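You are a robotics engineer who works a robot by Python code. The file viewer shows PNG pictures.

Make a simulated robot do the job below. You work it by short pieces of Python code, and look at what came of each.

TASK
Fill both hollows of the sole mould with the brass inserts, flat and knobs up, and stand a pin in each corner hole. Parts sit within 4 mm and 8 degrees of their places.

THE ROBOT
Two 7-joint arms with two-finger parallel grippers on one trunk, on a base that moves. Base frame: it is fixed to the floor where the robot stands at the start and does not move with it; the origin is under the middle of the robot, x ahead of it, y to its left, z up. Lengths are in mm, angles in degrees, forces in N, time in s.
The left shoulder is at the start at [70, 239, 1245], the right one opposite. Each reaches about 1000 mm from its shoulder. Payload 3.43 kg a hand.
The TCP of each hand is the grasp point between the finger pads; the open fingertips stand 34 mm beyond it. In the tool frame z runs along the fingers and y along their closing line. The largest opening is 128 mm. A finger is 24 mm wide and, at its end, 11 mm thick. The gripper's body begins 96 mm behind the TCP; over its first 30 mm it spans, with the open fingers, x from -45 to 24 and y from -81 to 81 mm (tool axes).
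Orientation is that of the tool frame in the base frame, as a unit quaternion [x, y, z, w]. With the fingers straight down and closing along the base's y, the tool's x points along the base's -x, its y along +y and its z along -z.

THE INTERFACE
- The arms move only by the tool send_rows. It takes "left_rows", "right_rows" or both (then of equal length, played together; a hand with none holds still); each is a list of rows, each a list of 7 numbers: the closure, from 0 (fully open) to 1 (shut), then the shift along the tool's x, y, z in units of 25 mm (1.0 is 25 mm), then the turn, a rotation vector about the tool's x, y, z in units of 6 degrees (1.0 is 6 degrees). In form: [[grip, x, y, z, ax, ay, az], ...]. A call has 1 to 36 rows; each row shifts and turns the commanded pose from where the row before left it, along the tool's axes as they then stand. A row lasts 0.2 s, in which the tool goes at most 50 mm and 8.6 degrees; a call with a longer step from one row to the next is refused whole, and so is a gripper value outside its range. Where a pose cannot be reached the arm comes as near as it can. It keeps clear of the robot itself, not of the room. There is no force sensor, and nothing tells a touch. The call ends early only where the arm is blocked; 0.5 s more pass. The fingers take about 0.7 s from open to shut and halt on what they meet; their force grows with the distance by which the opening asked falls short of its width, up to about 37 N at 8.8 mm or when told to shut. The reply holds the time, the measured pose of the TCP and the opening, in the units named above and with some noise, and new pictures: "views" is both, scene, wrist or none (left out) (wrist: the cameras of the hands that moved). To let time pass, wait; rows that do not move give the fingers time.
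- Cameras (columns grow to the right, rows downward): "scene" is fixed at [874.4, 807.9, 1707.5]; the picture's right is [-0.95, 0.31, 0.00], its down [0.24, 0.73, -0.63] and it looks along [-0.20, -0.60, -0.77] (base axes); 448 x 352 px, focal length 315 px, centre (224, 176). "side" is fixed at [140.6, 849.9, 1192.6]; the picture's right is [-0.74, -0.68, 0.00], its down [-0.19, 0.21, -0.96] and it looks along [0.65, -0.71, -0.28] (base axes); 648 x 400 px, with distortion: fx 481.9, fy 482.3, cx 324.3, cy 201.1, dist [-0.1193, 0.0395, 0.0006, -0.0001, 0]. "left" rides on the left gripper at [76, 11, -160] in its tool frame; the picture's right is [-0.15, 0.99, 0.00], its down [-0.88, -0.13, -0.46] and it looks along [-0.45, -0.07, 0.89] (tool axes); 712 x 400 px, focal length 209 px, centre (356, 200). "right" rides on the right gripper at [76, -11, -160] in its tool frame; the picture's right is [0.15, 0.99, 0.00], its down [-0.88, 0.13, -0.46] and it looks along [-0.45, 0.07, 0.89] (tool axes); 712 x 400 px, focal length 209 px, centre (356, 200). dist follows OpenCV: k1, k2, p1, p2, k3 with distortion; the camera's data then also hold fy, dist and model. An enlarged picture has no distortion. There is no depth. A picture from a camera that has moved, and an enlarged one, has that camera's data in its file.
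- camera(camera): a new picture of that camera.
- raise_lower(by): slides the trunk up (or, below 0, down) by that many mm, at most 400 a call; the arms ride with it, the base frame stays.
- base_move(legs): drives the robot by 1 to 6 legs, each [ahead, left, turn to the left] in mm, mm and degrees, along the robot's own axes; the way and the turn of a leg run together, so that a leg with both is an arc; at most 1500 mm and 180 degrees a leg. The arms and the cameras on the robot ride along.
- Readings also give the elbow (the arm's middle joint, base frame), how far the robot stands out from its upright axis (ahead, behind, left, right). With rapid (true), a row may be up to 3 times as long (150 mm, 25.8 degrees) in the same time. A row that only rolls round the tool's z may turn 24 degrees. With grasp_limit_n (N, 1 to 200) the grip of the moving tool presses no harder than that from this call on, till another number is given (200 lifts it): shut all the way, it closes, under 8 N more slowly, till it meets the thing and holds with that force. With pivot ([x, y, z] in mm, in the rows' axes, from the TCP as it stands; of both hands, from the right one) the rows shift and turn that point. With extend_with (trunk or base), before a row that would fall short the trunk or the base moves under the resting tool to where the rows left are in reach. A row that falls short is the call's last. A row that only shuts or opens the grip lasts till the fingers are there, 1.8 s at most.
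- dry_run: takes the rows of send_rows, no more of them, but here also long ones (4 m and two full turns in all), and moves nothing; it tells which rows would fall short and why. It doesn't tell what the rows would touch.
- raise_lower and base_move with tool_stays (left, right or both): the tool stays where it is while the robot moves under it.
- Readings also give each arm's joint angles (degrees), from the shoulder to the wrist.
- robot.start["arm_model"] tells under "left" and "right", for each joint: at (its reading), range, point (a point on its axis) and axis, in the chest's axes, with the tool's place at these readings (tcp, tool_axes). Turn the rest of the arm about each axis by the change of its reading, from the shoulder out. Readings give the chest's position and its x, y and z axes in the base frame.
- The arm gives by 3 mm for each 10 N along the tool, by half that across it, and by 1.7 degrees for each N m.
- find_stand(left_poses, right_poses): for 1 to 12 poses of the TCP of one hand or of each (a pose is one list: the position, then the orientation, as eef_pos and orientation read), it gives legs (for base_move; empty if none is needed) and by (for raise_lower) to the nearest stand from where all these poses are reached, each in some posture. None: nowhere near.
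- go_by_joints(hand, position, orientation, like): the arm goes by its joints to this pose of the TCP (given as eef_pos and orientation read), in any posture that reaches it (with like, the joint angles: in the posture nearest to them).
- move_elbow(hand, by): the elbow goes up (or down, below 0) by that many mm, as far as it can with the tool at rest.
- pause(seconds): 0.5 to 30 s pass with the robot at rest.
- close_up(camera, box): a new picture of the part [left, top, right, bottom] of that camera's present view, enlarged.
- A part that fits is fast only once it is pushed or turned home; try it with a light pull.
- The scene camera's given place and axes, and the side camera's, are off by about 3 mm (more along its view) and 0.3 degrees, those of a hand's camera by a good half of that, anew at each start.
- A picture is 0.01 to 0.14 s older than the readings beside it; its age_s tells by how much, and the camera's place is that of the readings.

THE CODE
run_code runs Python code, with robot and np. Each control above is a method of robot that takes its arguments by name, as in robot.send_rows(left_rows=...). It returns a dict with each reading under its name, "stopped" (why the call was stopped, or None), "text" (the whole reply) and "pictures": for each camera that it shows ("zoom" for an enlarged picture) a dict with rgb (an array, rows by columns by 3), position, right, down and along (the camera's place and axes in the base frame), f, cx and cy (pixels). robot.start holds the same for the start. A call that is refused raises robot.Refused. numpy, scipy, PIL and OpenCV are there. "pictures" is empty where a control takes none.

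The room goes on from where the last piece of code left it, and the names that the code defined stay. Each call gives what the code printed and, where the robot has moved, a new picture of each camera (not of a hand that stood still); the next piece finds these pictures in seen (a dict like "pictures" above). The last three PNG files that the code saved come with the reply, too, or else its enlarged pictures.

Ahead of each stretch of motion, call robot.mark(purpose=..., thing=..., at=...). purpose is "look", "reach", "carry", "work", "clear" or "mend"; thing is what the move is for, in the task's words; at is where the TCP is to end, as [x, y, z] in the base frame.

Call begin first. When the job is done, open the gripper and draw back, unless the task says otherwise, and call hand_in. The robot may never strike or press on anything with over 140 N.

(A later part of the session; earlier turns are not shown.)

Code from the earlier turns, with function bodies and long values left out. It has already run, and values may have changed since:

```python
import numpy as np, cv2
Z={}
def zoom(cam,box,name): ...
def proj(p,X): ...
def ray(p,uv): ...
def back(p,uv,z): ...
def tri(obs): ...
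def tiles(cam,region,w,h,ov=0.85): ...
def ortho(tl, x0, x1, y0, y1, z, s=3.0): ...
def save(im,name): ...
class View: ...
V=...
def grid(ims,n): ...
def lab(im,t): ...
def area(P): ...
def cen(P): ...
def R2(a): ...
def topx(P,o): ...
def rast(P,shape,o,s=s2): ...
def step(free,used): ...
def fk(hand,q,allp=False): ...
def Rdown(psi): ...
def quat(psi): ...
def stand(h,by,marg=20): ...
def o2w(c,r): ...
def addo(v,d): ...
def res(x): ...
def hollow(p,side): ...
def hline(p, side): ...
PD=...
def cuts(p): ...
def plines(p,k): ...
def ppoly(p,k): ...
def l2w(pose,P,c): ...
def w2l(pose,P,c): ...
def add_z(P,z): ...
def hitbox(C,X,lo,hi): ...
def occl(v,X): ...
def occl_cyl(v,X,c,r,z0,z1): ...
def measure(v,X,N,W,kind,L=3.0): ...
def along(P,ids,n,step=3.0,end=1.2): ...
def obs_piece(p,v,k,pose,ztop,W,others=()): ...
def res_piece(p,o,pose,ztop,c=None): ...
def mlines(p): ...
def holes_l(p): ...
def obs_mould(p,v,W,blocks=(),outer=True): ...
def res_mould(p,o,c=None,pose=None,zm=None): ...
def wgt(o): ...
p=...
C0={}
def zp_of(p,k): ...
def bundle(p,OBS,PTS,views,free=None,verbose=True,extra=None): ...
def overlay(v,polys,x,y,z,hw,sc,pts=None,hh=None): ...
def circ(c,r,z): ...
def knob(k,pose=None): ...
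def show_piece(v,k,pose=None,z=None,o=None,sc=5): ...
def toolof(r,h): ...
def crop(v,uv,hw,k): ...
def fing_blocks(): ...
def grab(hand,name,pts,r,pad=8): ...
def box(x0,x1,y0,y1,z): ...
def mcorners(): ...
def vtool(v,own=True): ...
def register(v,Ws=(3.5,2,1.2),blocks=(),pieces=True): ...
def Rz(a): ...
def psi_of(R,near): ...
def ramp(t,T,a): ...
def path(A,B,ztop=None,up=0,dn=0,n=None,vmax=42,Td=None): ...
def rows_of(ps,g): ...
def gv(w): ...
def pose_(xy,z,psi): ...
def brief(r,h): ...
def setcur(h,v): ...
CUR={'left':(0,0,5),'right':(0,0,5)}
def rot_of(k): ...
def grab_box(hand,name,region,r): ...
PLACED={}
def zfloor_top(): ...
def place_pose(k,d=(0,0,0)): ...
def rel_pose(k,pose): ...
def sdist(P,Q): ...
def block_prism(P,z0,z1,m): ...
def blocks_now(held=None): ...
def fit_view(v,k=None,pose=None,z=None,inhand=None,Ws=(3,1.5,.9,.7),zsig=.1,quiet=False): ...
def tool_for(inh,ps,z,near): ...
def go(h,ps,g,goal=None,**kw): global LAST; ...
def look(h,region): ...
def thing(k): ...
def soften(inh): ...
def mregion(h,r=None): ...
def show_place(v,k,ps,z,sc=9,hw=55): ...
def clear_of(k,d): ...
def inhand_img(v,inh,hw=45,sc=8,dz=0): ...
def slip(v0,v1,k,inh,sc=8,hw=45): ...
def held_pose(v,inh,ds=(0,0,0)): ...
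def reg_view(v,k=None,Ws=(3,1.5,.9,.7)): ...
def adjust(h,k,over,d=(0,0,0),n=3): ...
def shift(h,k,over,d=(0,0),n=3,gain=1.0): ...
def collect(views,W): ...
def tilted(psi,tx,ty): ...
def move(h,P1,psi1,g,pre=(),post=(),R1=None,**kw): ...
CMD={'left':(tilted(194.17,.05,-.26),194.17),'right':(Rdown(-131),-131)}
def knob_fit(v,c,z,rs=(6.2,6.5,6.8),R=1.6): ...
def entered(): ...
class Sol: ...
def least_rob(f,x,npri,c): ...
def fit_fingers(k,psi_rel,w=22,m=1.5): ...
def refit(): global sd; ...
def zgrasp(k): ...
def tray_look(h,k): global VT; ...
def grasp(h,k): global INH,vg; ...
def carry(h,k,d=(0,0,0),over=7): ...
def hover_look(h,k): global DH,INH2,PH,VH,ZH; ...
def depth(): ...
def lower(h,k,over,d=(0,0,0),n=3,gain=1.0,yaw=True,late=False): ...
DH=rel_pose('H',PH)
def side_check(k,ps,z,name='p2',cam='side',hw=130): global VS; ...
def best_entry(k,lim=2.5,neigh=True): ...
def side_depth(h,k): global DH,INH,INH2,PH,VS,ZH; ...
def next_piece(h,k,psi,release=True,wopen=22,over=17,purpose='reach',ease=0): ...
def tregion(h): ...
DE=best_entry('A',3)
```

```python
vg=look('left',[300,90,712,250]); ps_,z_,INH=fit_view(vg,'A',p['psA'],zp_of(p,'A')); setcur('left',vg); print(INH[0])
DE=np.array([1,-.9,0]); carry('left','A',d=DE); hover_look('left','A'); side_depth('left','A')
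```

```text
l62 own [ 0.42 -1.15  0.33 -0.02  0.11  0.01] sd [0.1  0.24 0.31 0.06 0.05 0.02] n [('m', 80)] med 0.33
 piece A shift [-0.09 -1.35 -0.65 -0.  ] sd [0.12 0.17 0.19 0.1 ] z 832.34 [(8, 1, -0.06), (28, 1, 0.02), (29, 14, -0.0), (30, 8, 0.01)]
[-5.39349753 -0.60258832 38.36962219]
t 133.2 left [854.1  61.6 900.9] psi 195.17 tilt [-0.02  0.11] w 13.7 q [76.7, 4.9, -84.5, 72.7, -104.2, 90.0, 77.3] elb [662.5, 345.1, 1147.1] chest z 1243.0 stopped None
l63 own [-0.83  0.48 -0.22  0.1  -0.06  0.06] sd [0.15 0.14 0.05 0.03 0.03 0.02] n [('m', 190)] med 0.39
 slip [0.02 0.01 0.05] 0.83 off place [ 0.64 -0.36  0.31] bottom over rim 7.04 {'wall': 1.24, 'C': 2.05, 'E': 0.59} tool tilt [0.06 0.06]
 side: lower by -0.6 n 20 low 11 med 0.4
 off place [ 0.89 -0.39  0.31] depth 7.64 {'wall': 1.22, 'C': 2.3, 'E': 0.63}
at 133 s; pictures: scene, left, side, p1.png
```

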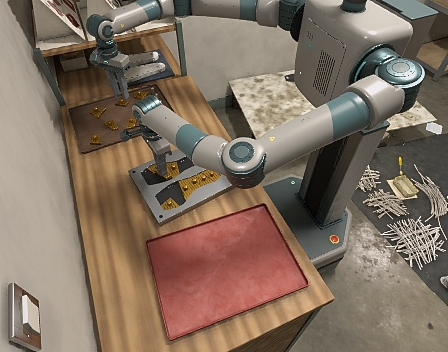

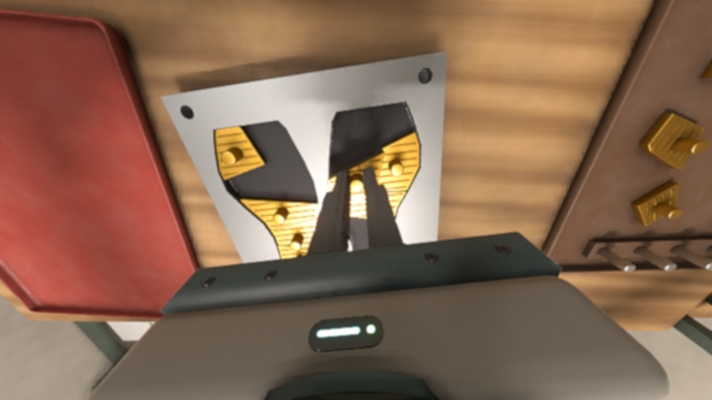

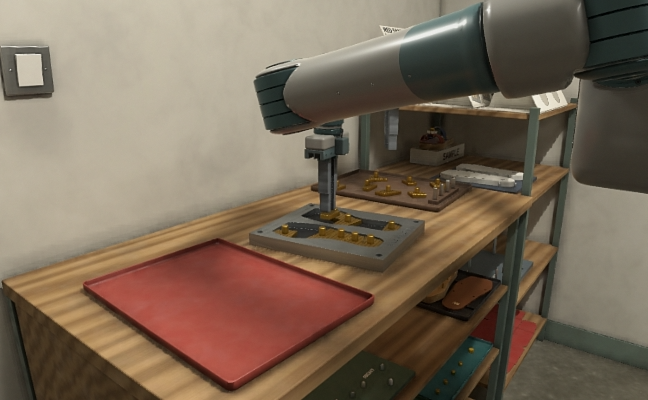

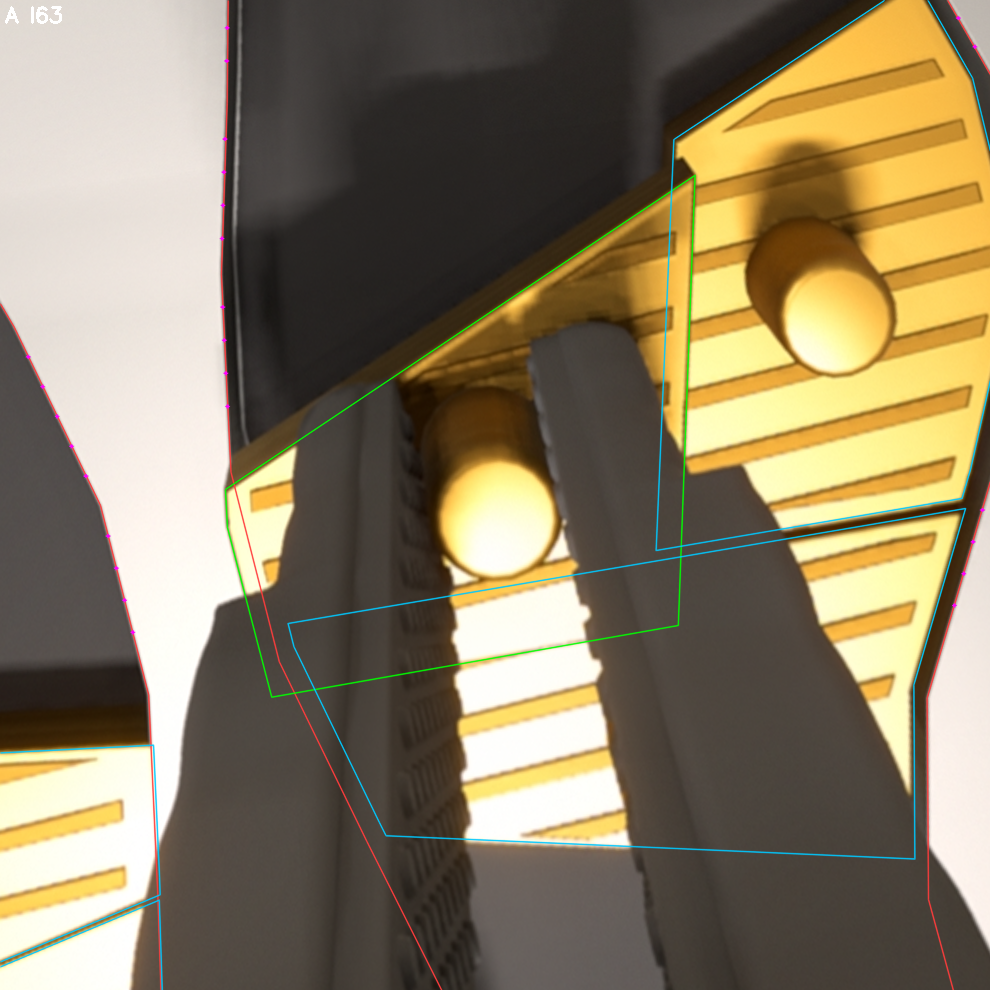

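```python
lower('left','A',-2,d=(1.3,-.8,0))
```

```text
t 134.3 left [853.3  63.2 892.1] psi 194.59 tilt [-0.01  0.11] w 13.7 q [76.1, 4.7, -84.9, 72.1, -104.6, 89.3, 76.4] elb [658.1, 345.6, 1142.6] chest z 1243.0 stopped None
l64 own [ 0.29  1.09 -0.36 -0.02 -0.04  0.01] sd [0.14 0.13 0.05 0.03 0.03 0.02] n [('m', 189)] med 0.4
 slip [0.03 0.01 0.03] 0.83 off place [ 1.56  0.12 -0.19] bottom over rim -1.76 {'wall': 0.59, 'C': 3.07, 'E': 1.29} tool tilt [-0.01  0.12]
 asked [ 0.51 -0.33 -9.64] -0.31 error [0.07 0.9  0.23]
at 134 s; pictures: scene, left, side, p1.png
```

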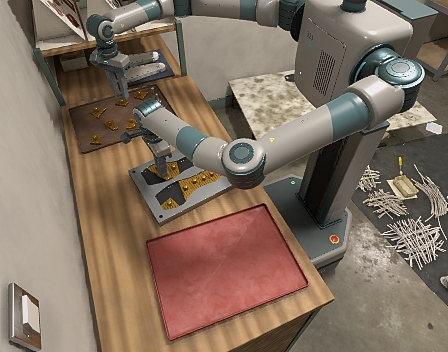

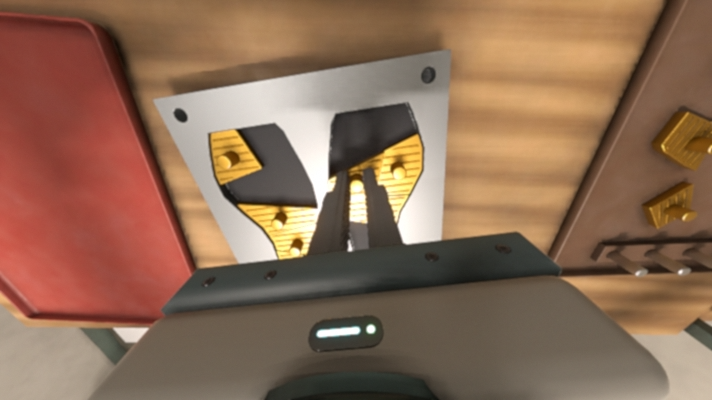

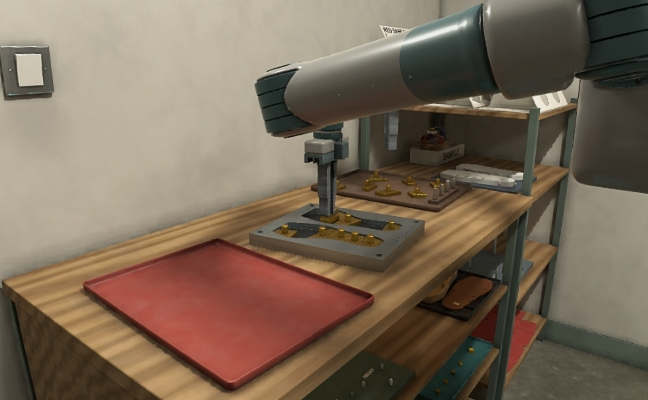

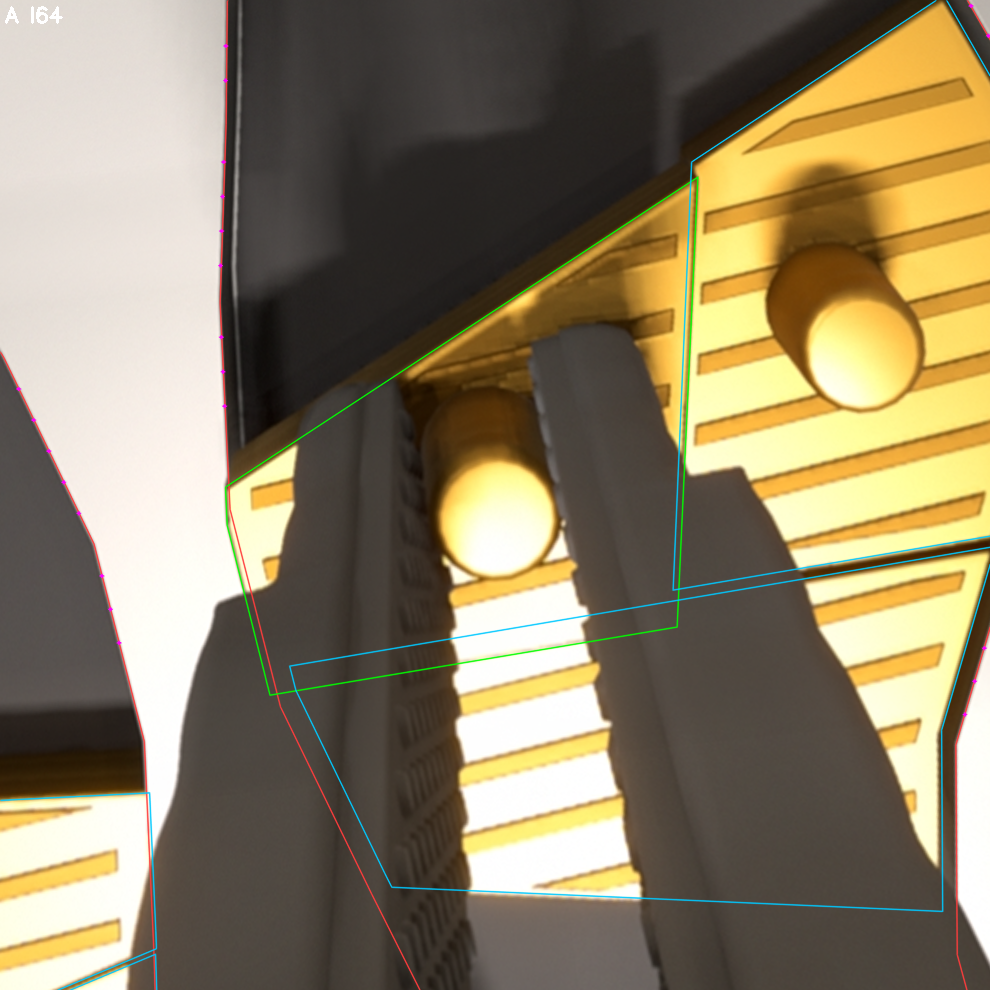

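```python
lower('left','A',-14.3,d=(-.6,.6,0),n=4,yaw=False,late=True)
```

```text
t 135.3 left [851.9  62.1 881.1] psi 194.59 tilt [-0.01  0.11] w 13.7 q [75.2, 4.6, -85.4, 71.7, -105.3, 88.4, 76.2] elb [657.3, 346.4, 1137.8] chest z 1243.1 stopped None
l65 own [-0.76 -0.08  0.35 -0.07  0.03 -0.06] sd [0.13 0.12 0.05 0.03 0.03 0.02] n [('m', 186)] med 0.45
 slip [ 0.03  0.01 -0.06] 0.82 off place [ 0.07  0.14 -0.19] bottom over rim -13.6 {'wall': 0.84, 'C': 1.58, 'E': 0.87} tool tilt [-0.02  0.07]
 asked [ -2.21  -0.07 -12.54] 0 error [ 0.77 -0.25  0.7 ]
at 135 s; pictures: scene, left, side, p1.png
```

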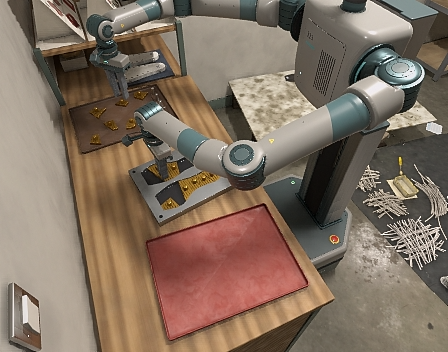

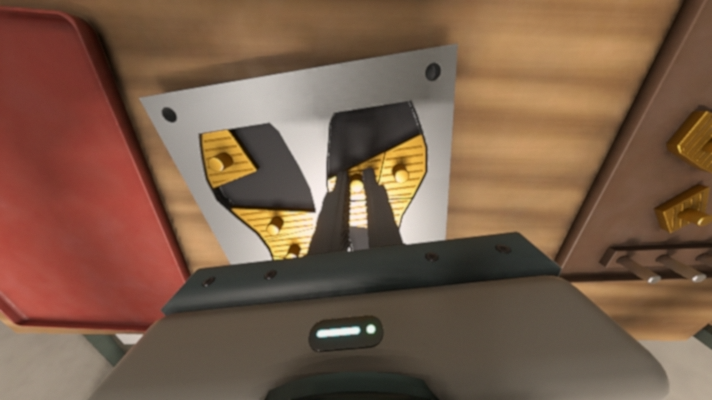

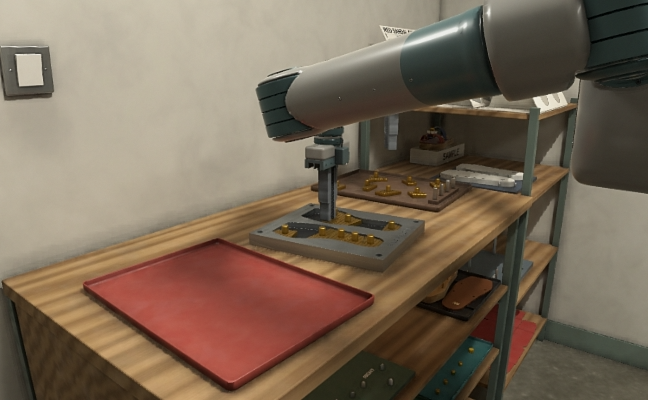

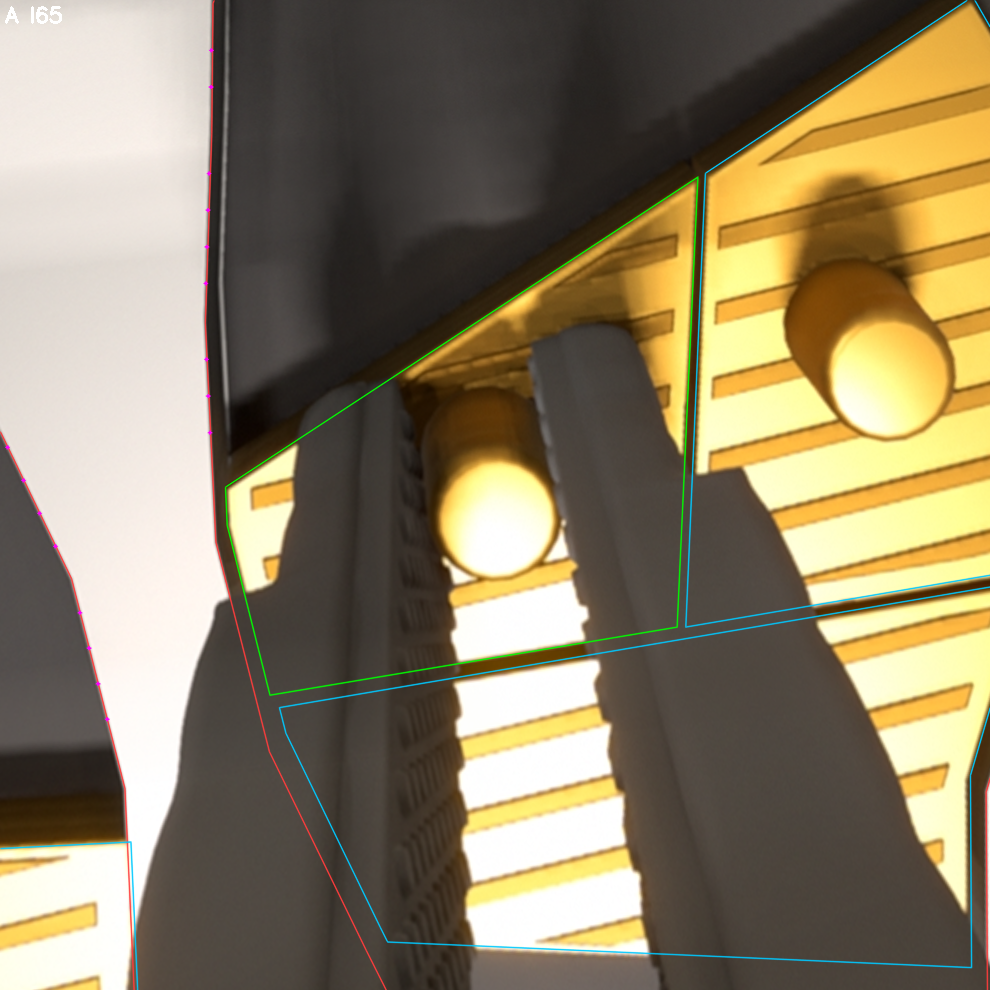

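```python
PLACED['A']=DH.copy(); V[VH.name]=VH
PARK=[670.,420.,1060.]
robot.mark(purpose='clear',thing='placed brass insert',at=PARK)
go('left',[[gv(22),0,0,0,0,0,0]],None)
move('left',PARK,CMD['left'][1],lambda n:np.where(np.arange(n)<3,gv(22),np.clip(gv(22)*(1-(np.arange(n)-2)/6),0,1)),ztop=1060.,up=20,dn=0)
zoom('scene',[100,0,200,75],'z1'); zoom('side',[440,0,600,130],'z2'); zoom('scene',[20,0,120,75],'z3')
```

```text
t 136.1 left [851.2  62.4 878. ] psi 194.59 tilt [-0.13  0.1 ] w 21.9 q [75.1, 4.6, -85.5, 71.8, -105.3, 88.3, 76.3] elb [657.6, 342.5, 1133.9] chest z 1243.0 stopped None
t 140.2 left [ 668.6  420.  1059. ] psi 194.7 tilt [ 0.03 -0.23] w 128.0 q [87.9, 60.1, -78.1, 121.9, -85.7, 98.8, 71.6] elb [454.4, 681.4, 1240.4] chest z 1242.1 stopped None
z1 {'position': array([ 874.4,  807.9, 1707.5]), 'right': array([-0.9494,  0.3141,  0.    ]), 'down': array([ 0.2428,  0.7341, -0.6342]), 'along': array([-0.1992, -0.6021, -0.7732]), 'f': 1409.6, 'cx': 555.5, 'cy': 788.5, 'age_s': 0.016, 'rgb': (352, 448, 3)}
z2 {'position': array([ 140.6,  849.9, 1192.6]), 'right': array([-0.7358, -0.6772,  0.    ]), 'down': array([-0.1902,  0.2066, -0.9598]), 'along': array([ 0.65  , -0.7062, -0.2808]), 'f': 1358.6, 'cx': -252.2, 'cy': 600.0, 'age_s': 0.038, 'rgb': (398, 648, 3)}
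z3 {'position': array([ 874.4,  807.9, 1707.5]), 'right': array([-0.9494,  0.3141,  0.    ]), 'down': array([ 0.2428,  0.7341, -0.6342]), 'along': array([-0.1992, -0.6021, -0.7732]), 'f': 1409.6, 'cx': 913.9, 'cy': 788.5, 'age_s': 0.016, 'rgb': (352, 448, 3)}
at 140 s; pictures: scene, left, side, z1.png, z2.png, z3.png
```

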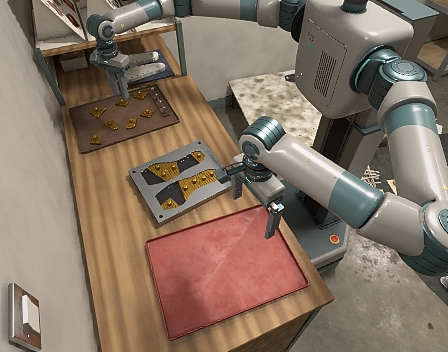

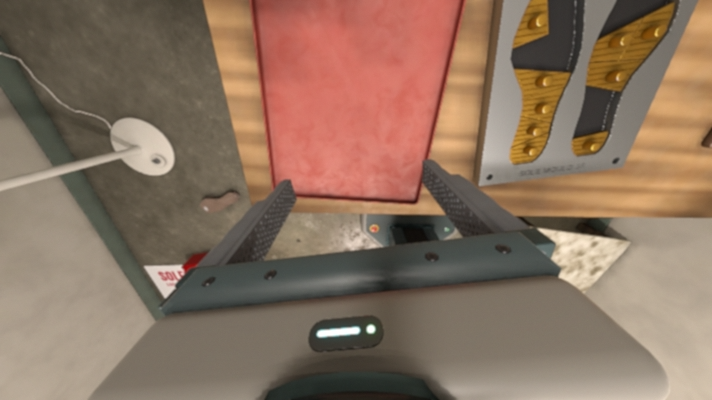

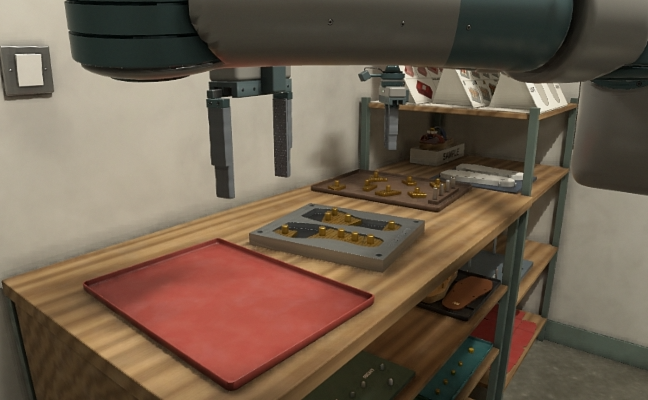

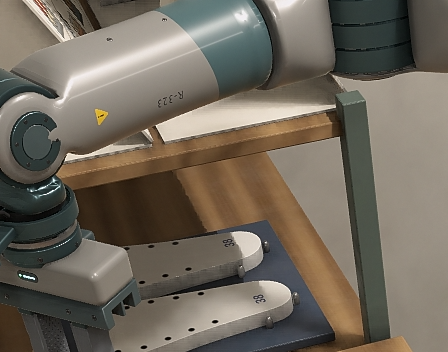

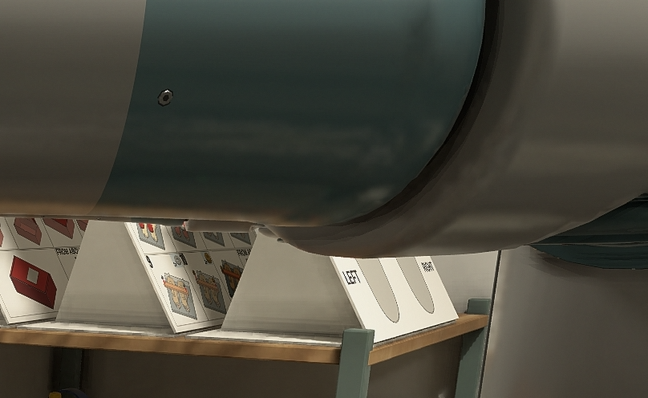

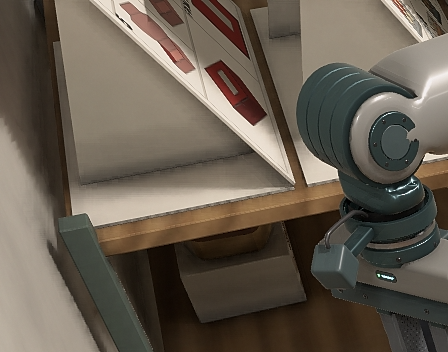

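```python
a=View('scene',[Z['z1']]);b=View('side',[Z['z2']]);c3=View('scene',[Z['z3']])
def triv(obs):
    A=np.zeros((3,3));bb=np.zeros(3)
    for v,uv in obs:
        C,d=v.ray(uv); M=np.eye(3)-np.outer(d,d); A+=M; bb+=M@C
    X=np.linalg.solve(A,bb); return np.round(X),[np.round(v.proj(X)-uv,1) for v,uv in obs]
print('post top',triv([(a,(354,98)),(b,(358,331))]))
print('shelf edge at post',triv([(a,(337,116)),(b,(341,349))]))
print('mid card foot',triv([(a,(154,141)),(b,(177,333))]))
print('edge back',c3.back((99,237),1055),c3.back((295,187),1058),c3.back((73,226),1057))
for k in 'NOP': print(k,knob(k))
# seated inserts from the parked left camera and the scene camera
src16=r'''
def obs_seated(v,k,d,W,others):
    ps=place_pose(k,d); z=zfloor_top(); P,ids,n,o=ppoly(p,k); pts,ii=along(P,ids,n)
    X=add_z(l2w(ps,pts,C0[k]),z); Nw=n[ii]@R2(ps[2]).T; C,_=v.pose()
    good=~occl(v,X)&~occl(v,X+add_z(Nw,0)*1.5)
    for c in others: good&=~occl_cyl(v,X,c,9.5,z,z+17)
    good&=sdist(hollow(p,PD[k][0]),w2l(p['mp'],v.back(v.proj(X),p['zm'][0])[:,:2],0))>.5
    for bl in getattr(v,'blk',()): good&=~bl(v,X)
    ok,uv,ppm,sh=measure(v,X[good],Nw[good],W,'dark')
    return dict(v=v,uv=uv[ok],ppm=ppm[ok],ii=ii[good][ok])
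def fit_seated(views,k,update=True):
    d0=PLACED[k].copy(); d=np.r_[d0,-.25]; n,of=plines(p,k); kn=[knob(j,place_pose(j,e)) for j,e in PLACED.items()]
    for W in(.9,.7):
        O=[obs_seated(v,k,d[:3],W,kn) for v in views]; O=[o for o in O if len(o['uv'])]
        if not O: return
        f=lambda x:np.concatenate([wgt(o)*((w2l(place_pose(k,x[:3]),o['v'].back(o['uv'],zfloor_top())[:,:2],C0[k])*n[o['ii']]).sum(1)-of[o['ii']]-x[3]) for o in O]+[(x-np.r_[d0,-.25])/[.25,.25,.3,.08]])
        s=least_rob(f,d,4,1.5); d=s.x
    print(' seated',k,np.round(d0,2),'->',np.round(d,2),'n',len(s.fun)-4,'med',np.round(np.median(abs(s.fun)),2))
    if update: PLACED[k]=d[:3]
def show_all(v,sc=5):
    pol=[(add_z(l2w(p['mp'],hollow(p,s),0),p['zm'][0]),(255,60,60)) for s in(0,1)]+[(add_z(l2w(place_pose(j,d),ppoly(p,j)[0],C0[j]),zfloor_top()),(0,200,255)) for j,d in PLACED.items()]
    return overlay(v,pol,p['mp'][0],p['mp'][1],zfloor_top(),140,sc,hh=150)
'''
open('model16.py','w').write(src16); exec(src16)
vl=look('left',[470,0,712,195]); reg_view(vl)
for k in PLACED: fit_seated([vl],k,False)
save(show_all(vl,4),'p1')
```

```text
post top (array([ 621., -572., 1078.]), [array([-0.5,  1.3]), array([ 1., -1.])])
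shelf edge at post (array([ 638., -581., 1059.]), [array([-0.7,  1.6]), array([ 1.2, -1.3])])
mid card foot (array([ 816., -581., 1063.]), [array([-0.,  0.]), array([ 0., -0.])])
edge back [1190.35844016 -537.38686178 1055.        ] [1019.44899242 -567.28622645 1058.        ] [1212.11675075 -560.85065144 1057.        ]
N [1056.61709696 -399.52581776]
O [ 943.18604216 -423.51784773]
P [ 861.37870176 -457.23547331]
l66 own [ 0.91 -1.23  0.33  0.03 -0.01  0.06] sd [0.09 0.27 0.33 0.03 0.02 0.02] n [('m', 226)] med 0.24
 seated G [-0.6  -0.63  0.25] -> [-0.44 -0.82  0.24 -0.13] n 41 med 0.22
 seated D [0.2  0.73 0.05] -> [-0.1   0.57  0.09 -0.18] n 37 med 0.21
 seated H [-0.09 -0.56 -0.02] -> [-0.29 -0.29 -0.07 -0.12] n 53 med 0.18
 seated F [-0.48 -0.61 -0.03] -> [-0.52 -0.8   0.06 -0.05] n 53 med 0.31
 seated I [ 0.25  0.32 -0.17] -> [-0.2   0.11 -0.13 -0.19] n 24 med 0.13
 seated B [-0.5  -0.38  0.31] -> [-0.5  -0.4   0.43 -0.15] n 33 med 0.26
 seated C [-0.64 -0.41 -0.05] -> [-1.06  0.03 -0.11  0.07] n 59 med 0.33
 seated E [-0.3   0.24 -0.02] -> [-0.8   0.32 -0.01 -0.01] n 44 med 0.43
 seated A [ 0.07  0.14 -0.19] -> [-0.48  0.15 -0.15 -0.04] n 42 med 0.3
at 140 s; pictures: p1.png
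```

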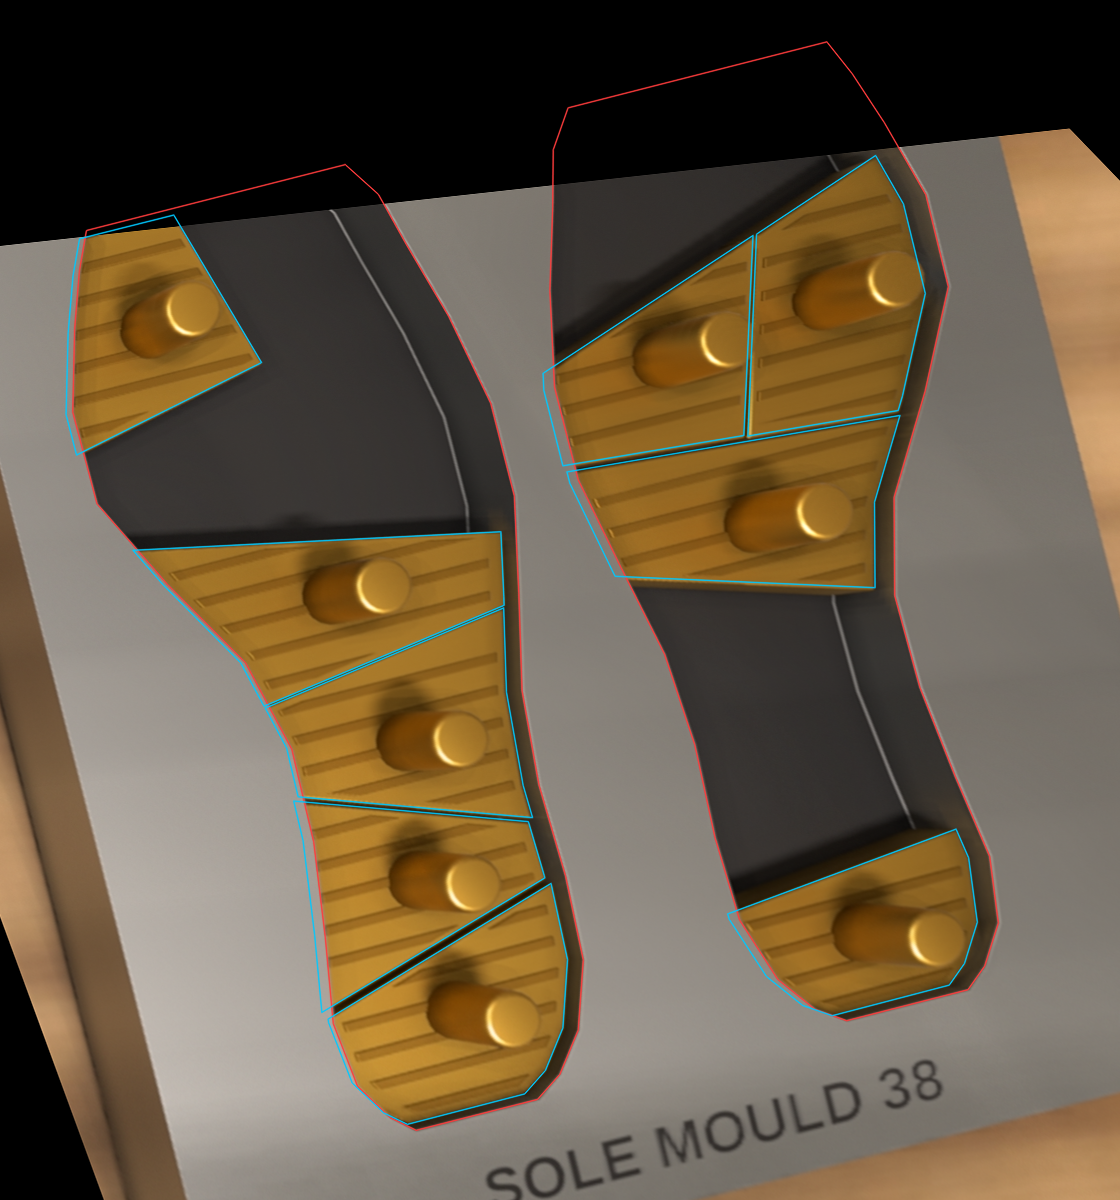

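```python
V[vl.name]=vl; refit()
for k in PLACED: fit_seated([vl],k,False)
kn=knob('N'); robot.mark(purpose='reach',thing=thing('N'),at=[kn[0],kn[1],zgrasp('N')])
r=robot.base_move(legs=[[-1,-28,26]],tool_stays='both'); print(r['text']); LAST=r
```

```text
cw [1.05] [0.04]
cg [0.5] [0.04]
th [9.99] [0.09]
kh [16.49] [0.11]
bev [ 0.    0.45 -0.35  0.01 -0.13] [0.15 0.18 0.06 0.03 0.04]
md [151.78 129.7 ] [0.11 0.1 ]
hp [135.89 111.86] [0.1  0.08]
hr [6.4] [0.01]
zm [846.36] [0.48]
zp [832.5  832.35] [0.49 0.49]
mp [792.42  87.77  14.33] [0.22 0.21 0.05]
dep [13.9] [100.]
c_scene [ 0.7  -1.   -3.28 -0.1  -0.01 -0.19] [0.67 0.49 0.76 0.02 0.03 0.04]
c_side [-0.25 -0.12  1.15 -0.29 -0.07  0.02] [0.76 0.47 0.71 0.01 0.04 0.01]
c_left [-0.9  -0.91 -0.18 -0.12 -0.04 -0.01] [0.17 0.2  0.41 0.03 0.03 0.05]
c_right [ 0.8   0.86  1.03 -0.12 -0.01 -0.12] [0.29 0.29 0.47 0.06 0.06 0.07]
median |r| 0.2698105567007687 8064
 seated G [-0.6  -0.63  0.25] -> [-0.45 -0.85  0.24 -0.12] n 41 med 0.22
 seated D [0.2  0.73 0.05] -> [-0.11  0.53  0.09 -0.17] n 37 med 0.21
 seated H [-0.09 -0.56 -0.02] -> [-0.31 -0.33 -0.07 -0.11] n 52 med 0.18
 seated F [-0.48 -0.61 -0.03] -> [-0.52 -0.83  0.04 -0.04] n 53 med 0.31
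 seated I [ 0.25  0.32 -0.17] -> [-0.21  0.07 -0.13 -0.18] n 23 med 0.15
 seated B [-0.5  -0.38  0.31] -> [-0.51 -0.44  0.43 -0.14] n 34 med 0.29
 seated C [-0.64 -0.41 -0.05] -> [-1.07 -0.01 -0.11  0.08] n 59 med 0.31
 seated E [-0.3   0.24 -0.02] -> [-0.81  0.29  0.02 -0.  ] n 44 med 0.44
 seated A [ 0.07  0.14 -0.19] -> [-0.49  0.1  -0.15 -0.03] n 43 med 0.28
time_s: 144.3
left_eef_pos: [667.5, 421.7, 1057.7]
left_orientation: [0.991, 0.131, -0.003, 0.001]
left_gripper_width: 128.0
left_joint angles: [88.4, 26.5, -79.8, 100.2, -89.6, 99.7, 57.4]
left_elbow: [397.3, 620.9, 1239.5]
right_eef_pos: [930.0, -288.4, 990.3]
right_orientation: [0.91, 0.415, -0.001, -0.001]
right_gripper_width: 30.3
right_joint angles: [78.5, 88.6, -80.5, 96.9, -90.6, 88.0, -9.6]
right_elbow: [647.2, -477.2, 1241.0]
trunk travel left (down, up): [-725.0, 215.0]
robot x, y, heading: [207.1, 34.3, 31.3]
stands out: [692.0, 299.0, 472.0, 735.0]
chest position: [209.3, 33.8, 1245.5]
chest axes: [[0.8556, 0.5176, -0.0033], [-0.5176, 0.8556, 0.0016], [0.0037, 0.0003, 1.0]]
at 144 s; pictures: scene, side
```

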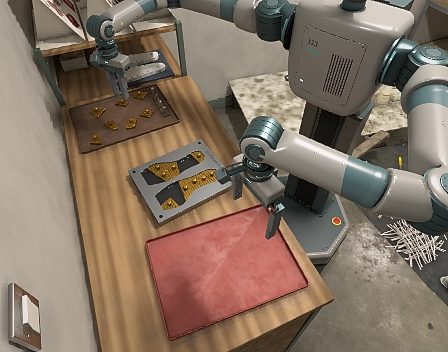

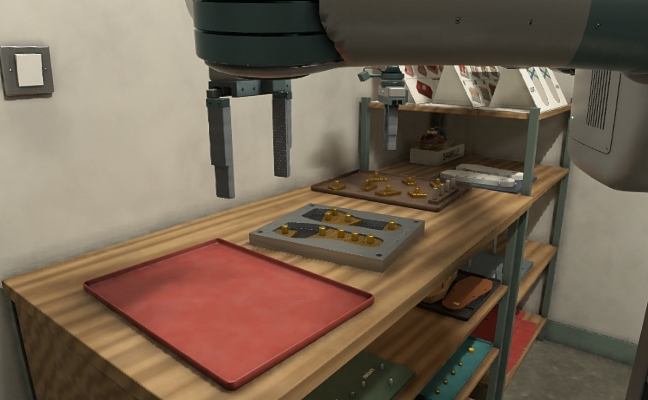

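```python
for k in 'CEAI': 
    d0=PLACED[k].copy(); fit_seated([vl],k); PLACED[k]=(PLACED[k]+d0)/2
v=look('right',tregion('right')); fit_view(v); CUR['right']=(0,0,-131); setcur('right',v); V[v.name]=v; print(CUR['right'][0],CUR['right'][2])
CMD['right']=(Rdown(CUR['right'][2]),CUR['right'][2])
kn=knob('K'); robot.mark(purpose='reach',thing=thing('K'),at=[kn[0],kn[1],zgrasp('K')])
move('right',[*kn,zgrasp('K')+17],-165.7-rot_of('K'),gv(30),ztop=CUR['right'][0][2],up=0,dn=12)
tray_look('right','K'); V[VT.name]=VT; refit(); setcur('right',VT); grasp('right','K')
```

```text
seated C [-0.64 -0.41 -0.05] -> [-1.07 -0.01 -0.11  0.08] n 59 med 0.31
 seated E [-0.3   0.24 -0.02] -> [-0.81  0.29  0.02 -0.  ] n 44 med 0.44
 seated A [ 0.07  0.14 -0.19] -> [-0.49  0.1  -0.15 -0.03] n 43 med 0.28
 seated I [ 0.25  0.32 -0.17] -> [-0.21  0.07 -0.13 -0.18] n 23 med 0.15
r67 own [ 0.16 -1.24 -1.83 -0.1   0.11 -0.01] sd [0.28 0.26 0.15 0.04 0.05 0.02] n [('J', 50), ('M', 4), ('K', 54), ('N', 60), ('L', 27), ('O', 15)] med 0.29
[ 930.7010766  -287.88482027  991.18109589] -130.83546261145585
t 147.5 right [1008.6 -289.2  885.1] psi -175.3 tilt [-0.12  0.11] w 30.3 q [68.7, 77.0, -81.6, 75.6, -91.5, 76.8, 24.9] elb [702.9, -422.0, 1203.9] chest z 1246.3 stopped None
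r68 own [-1.2  -0.79 -2.26 -0.01 -0.03  0.05] sd [0.27 0.25 0.1  0.07 0.06 0.02] n [('J', 28), ('K', 26), ('N', 50), ('L', 1), ('O', 2)] med 0.45
 tool [1009.31 -288.08  886.75] knob off [ 1.06 -0.47] psi -175.25 cmd -175.23 tilt [-0.07 -0.03]
cw [1.02] [0.04]
cg [0.5] [0.04]
th [10.04] [0.09]
kh [16.47] [0.11]
bev [ 0.09  0.5  -0.35  0.01 -0.12] [0.14 0.17 0.06 0.03 0.04]
md [151.83 129.75] [0.1  0.09]
hp [135.94 111.9 ] [0.09 0.08]
hr [6.41] [0.01]
zm [846.14] [0.45]
zp [832.3  832.16] [0.46 0.46]
mp [792.29  87.62  14.28] [0.2  0.2  0.04]
dep [13.9] [100.]
c_scene [ 0.21 -0.95 -3.52 -0.1  -0.04 -0.22] [0.64 0.48 0.72 0.02 0.03 0.03]
c_side [-0.92  0.05  0.85 -0.29 -0.11  0.  ] [0.71 0.45 0.68 0.01 0.04 0.01]
c_left [-0.83 -0.93 -0.07 -0.12 -0.02 -0.05] [0.17 0.2  0.4  0.03 0.03 0.04]
c_right [ 0.87  0.84  0.6  -0.13  0.02 -0.15] [0.26 0.26 0.44 0.06 0.06 0.06]
median |r| 0.2735367175852917 8393
knob fit 0.82 -0.5 -0.9 6.2
t 149.0 right [1009.1 -290.3  869.7] psi -175.3 tilt [-0.23  0.11] w 13.6 q [67.2, 76.3, -81.9, 74.3, -91.3, 74.9, 24.2] elb [702.4, -420.8, 1197.1] chest z 1246.3 stopped None
r69 own [-0.78 -1.85 -0.33 -0.03  0.05  0.09] sd [0.34 0.3  0.13 0.09 0.07 0.03] n [('J', 35), ('N', 50)] med 0.42
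 piece K shift [-0.05 -0.21  0.03 -0.01] sd [0.09 0.13 0.15 0.1 ] z 832.15 [(21, 1, -0.08), (22, 2, 0.01), (28, 2, -0.26), (29, 11, -0.01)]
 in hand [-5.27  2.48 37.71] [ 0.01 -0.1  -0.14]
at 149 s; pictures: scene, right, side, p2.png
```

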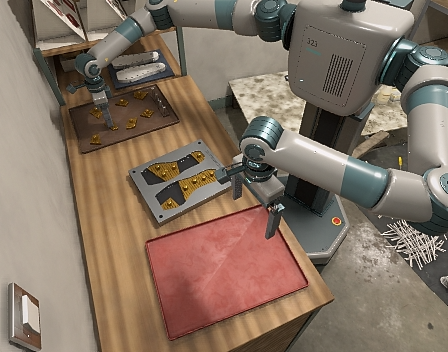

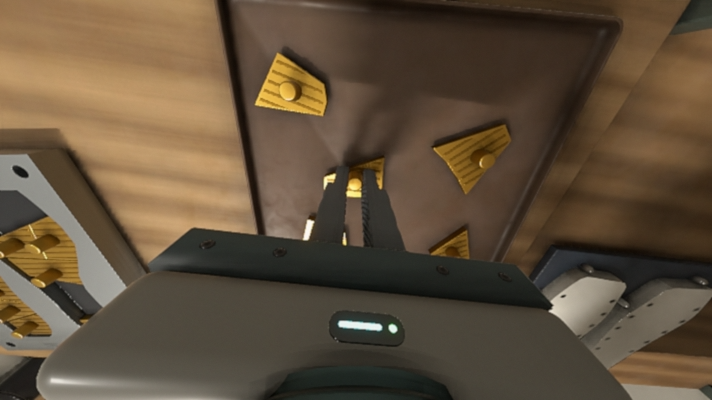

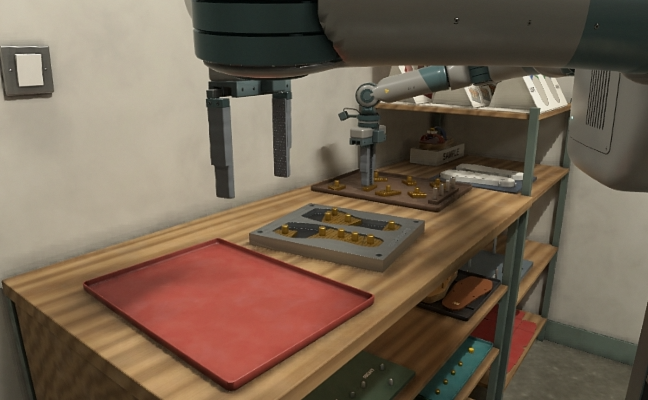

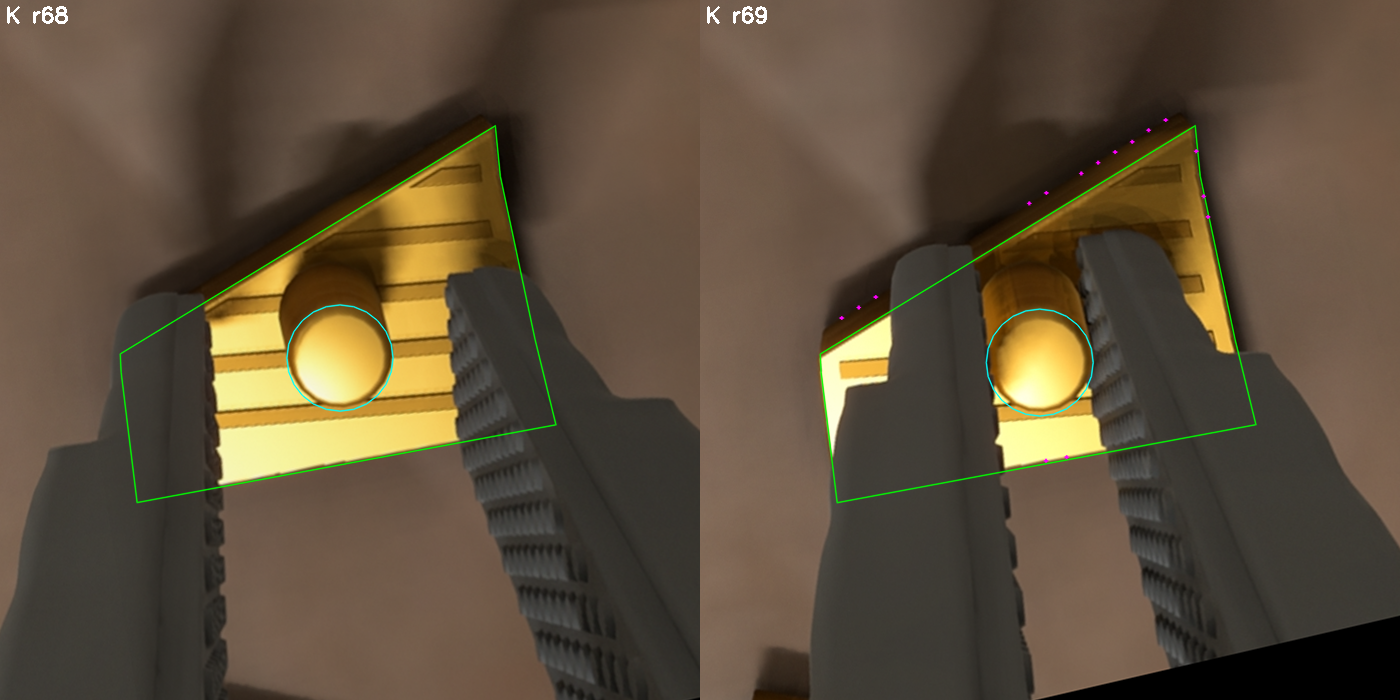

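```python
DE=best_entry('K',2.5); carry('right','K',d=DE); hover_look('right','K'); side_depth('right','K')
```

```text
entry K (np.float64(1.02), np.float64(0.0), np.float64(0.0), {'wall': 1.02, 'B': 1.37})
t 152.9 right [746.1  24.9 901.5] psi -165.64 tilt [-0.1  -0.13] w 13.6 q [70.9, 59.0, -85.5, 128.0, -105.2, 86.7, 85.8] elb [771.4, -311.9, 1168.0] chest z 1246.4 stopped None
r70 own [-0.96 -1.45 -1.85  0.11 -0.12  0.02] sd [0.12 0.12 0.08 0.03 0.02 0.02] n [('m', 144)] med 0.42
 slip [0.01 0.03 0.  ] 0.84 off place [1.66 0.97 0.1 ] bottom over rim 7.29 {'wall': -0.01, 'B': 3.17} tool tilt [-0.11 -0.08]
 side: lower by -0.02 n 34 low 32 med 0.21
 off place [1.67 0.97 0.1 ] depth 7.31 {'wall': -0.01, 'B': 3.18}
at 153 s; pictures: scene, right, side, p1.png
```

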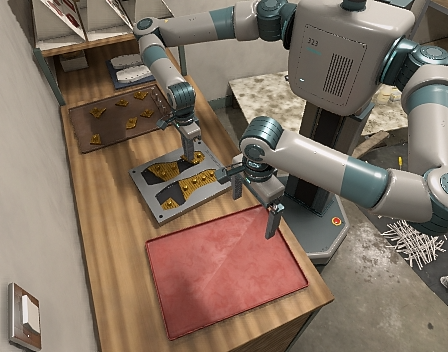

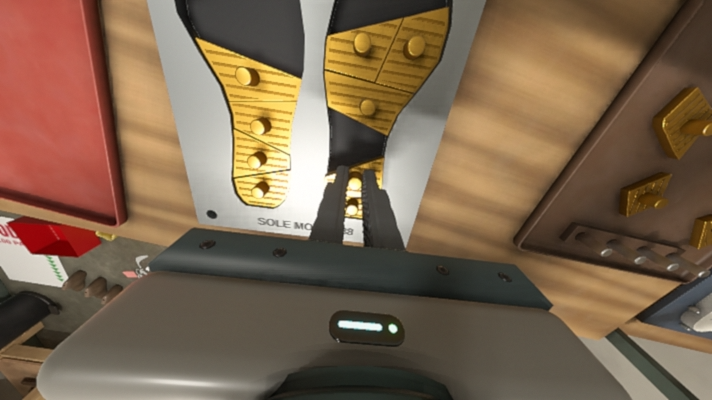

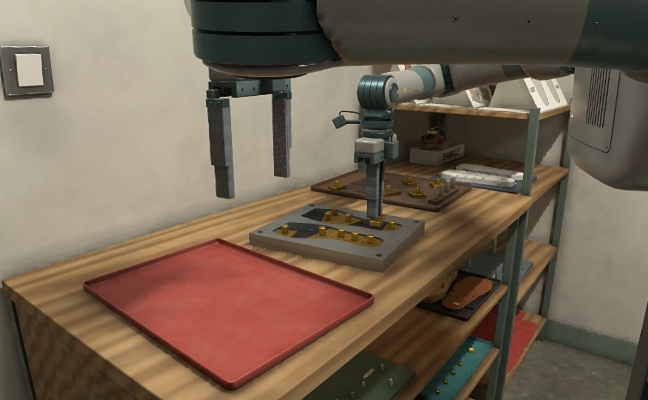

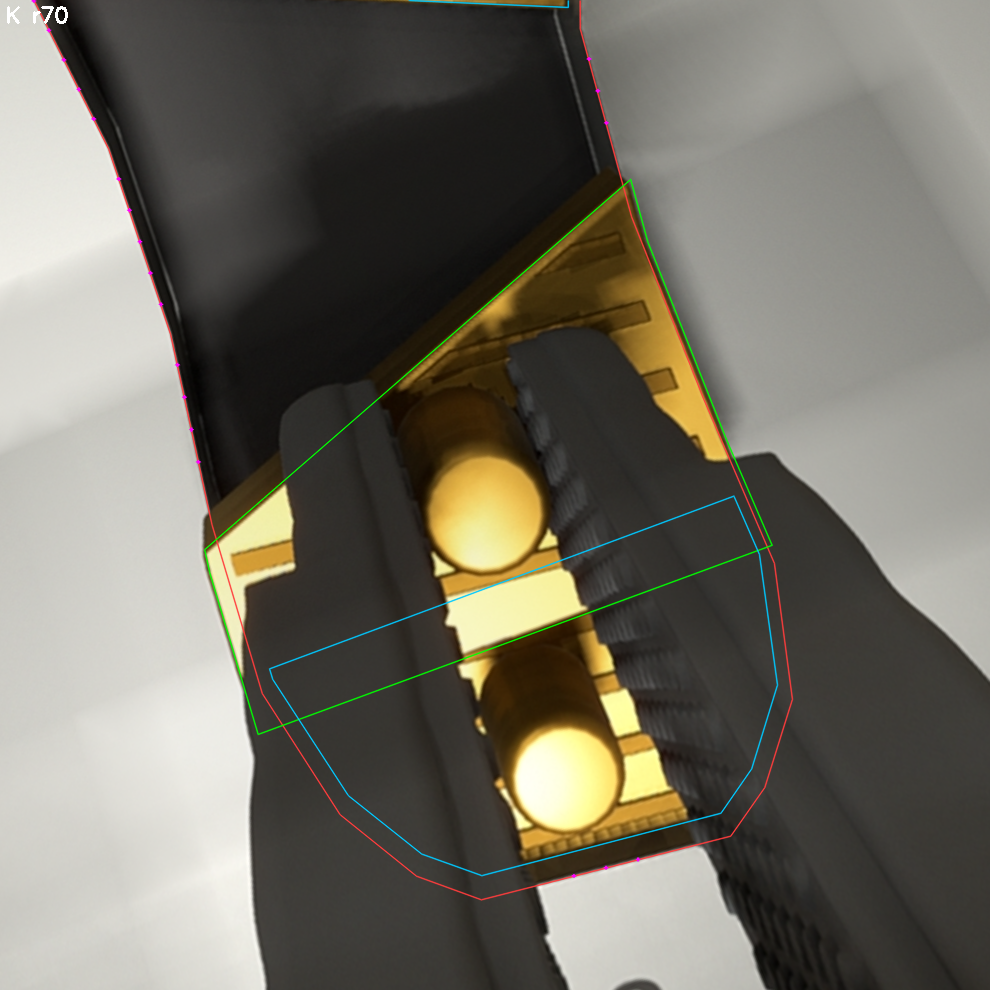

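```python
lower('right','K',1.2,d=(.3,.2,0))
```

```text
t 153.9 right [744.7  23.1 895.7] psi -165.75 tilt [-0.1  -0.13] w 13.6 q [70.2, 59.0, -85.8, 128.0, -106.0, 86.2, 85.9] elb [770.4, -311.9, 1162.9] chest z 1246.4 stopped None
r71 own [ 0.26 -2.16 -0.3  -0.03  0.07  0.07] sd [0.11 0.12 0.08 0.03 0.02 0.02] n [('m', 139)] med 0.42
 slip [0.02 0.05 0.02] 0.83 off place [0.35 0.3  0.08] bottom over rim 1.48 {'wall': 0.71, 'B': 1.79} tool tilt [-0.08 -0.1 ]
 asked [-1.14 -1.09 -6.11] 0 error [0.01 0.11 0.28]
at 154 s; pictures: scene, right, side, p1.png
```

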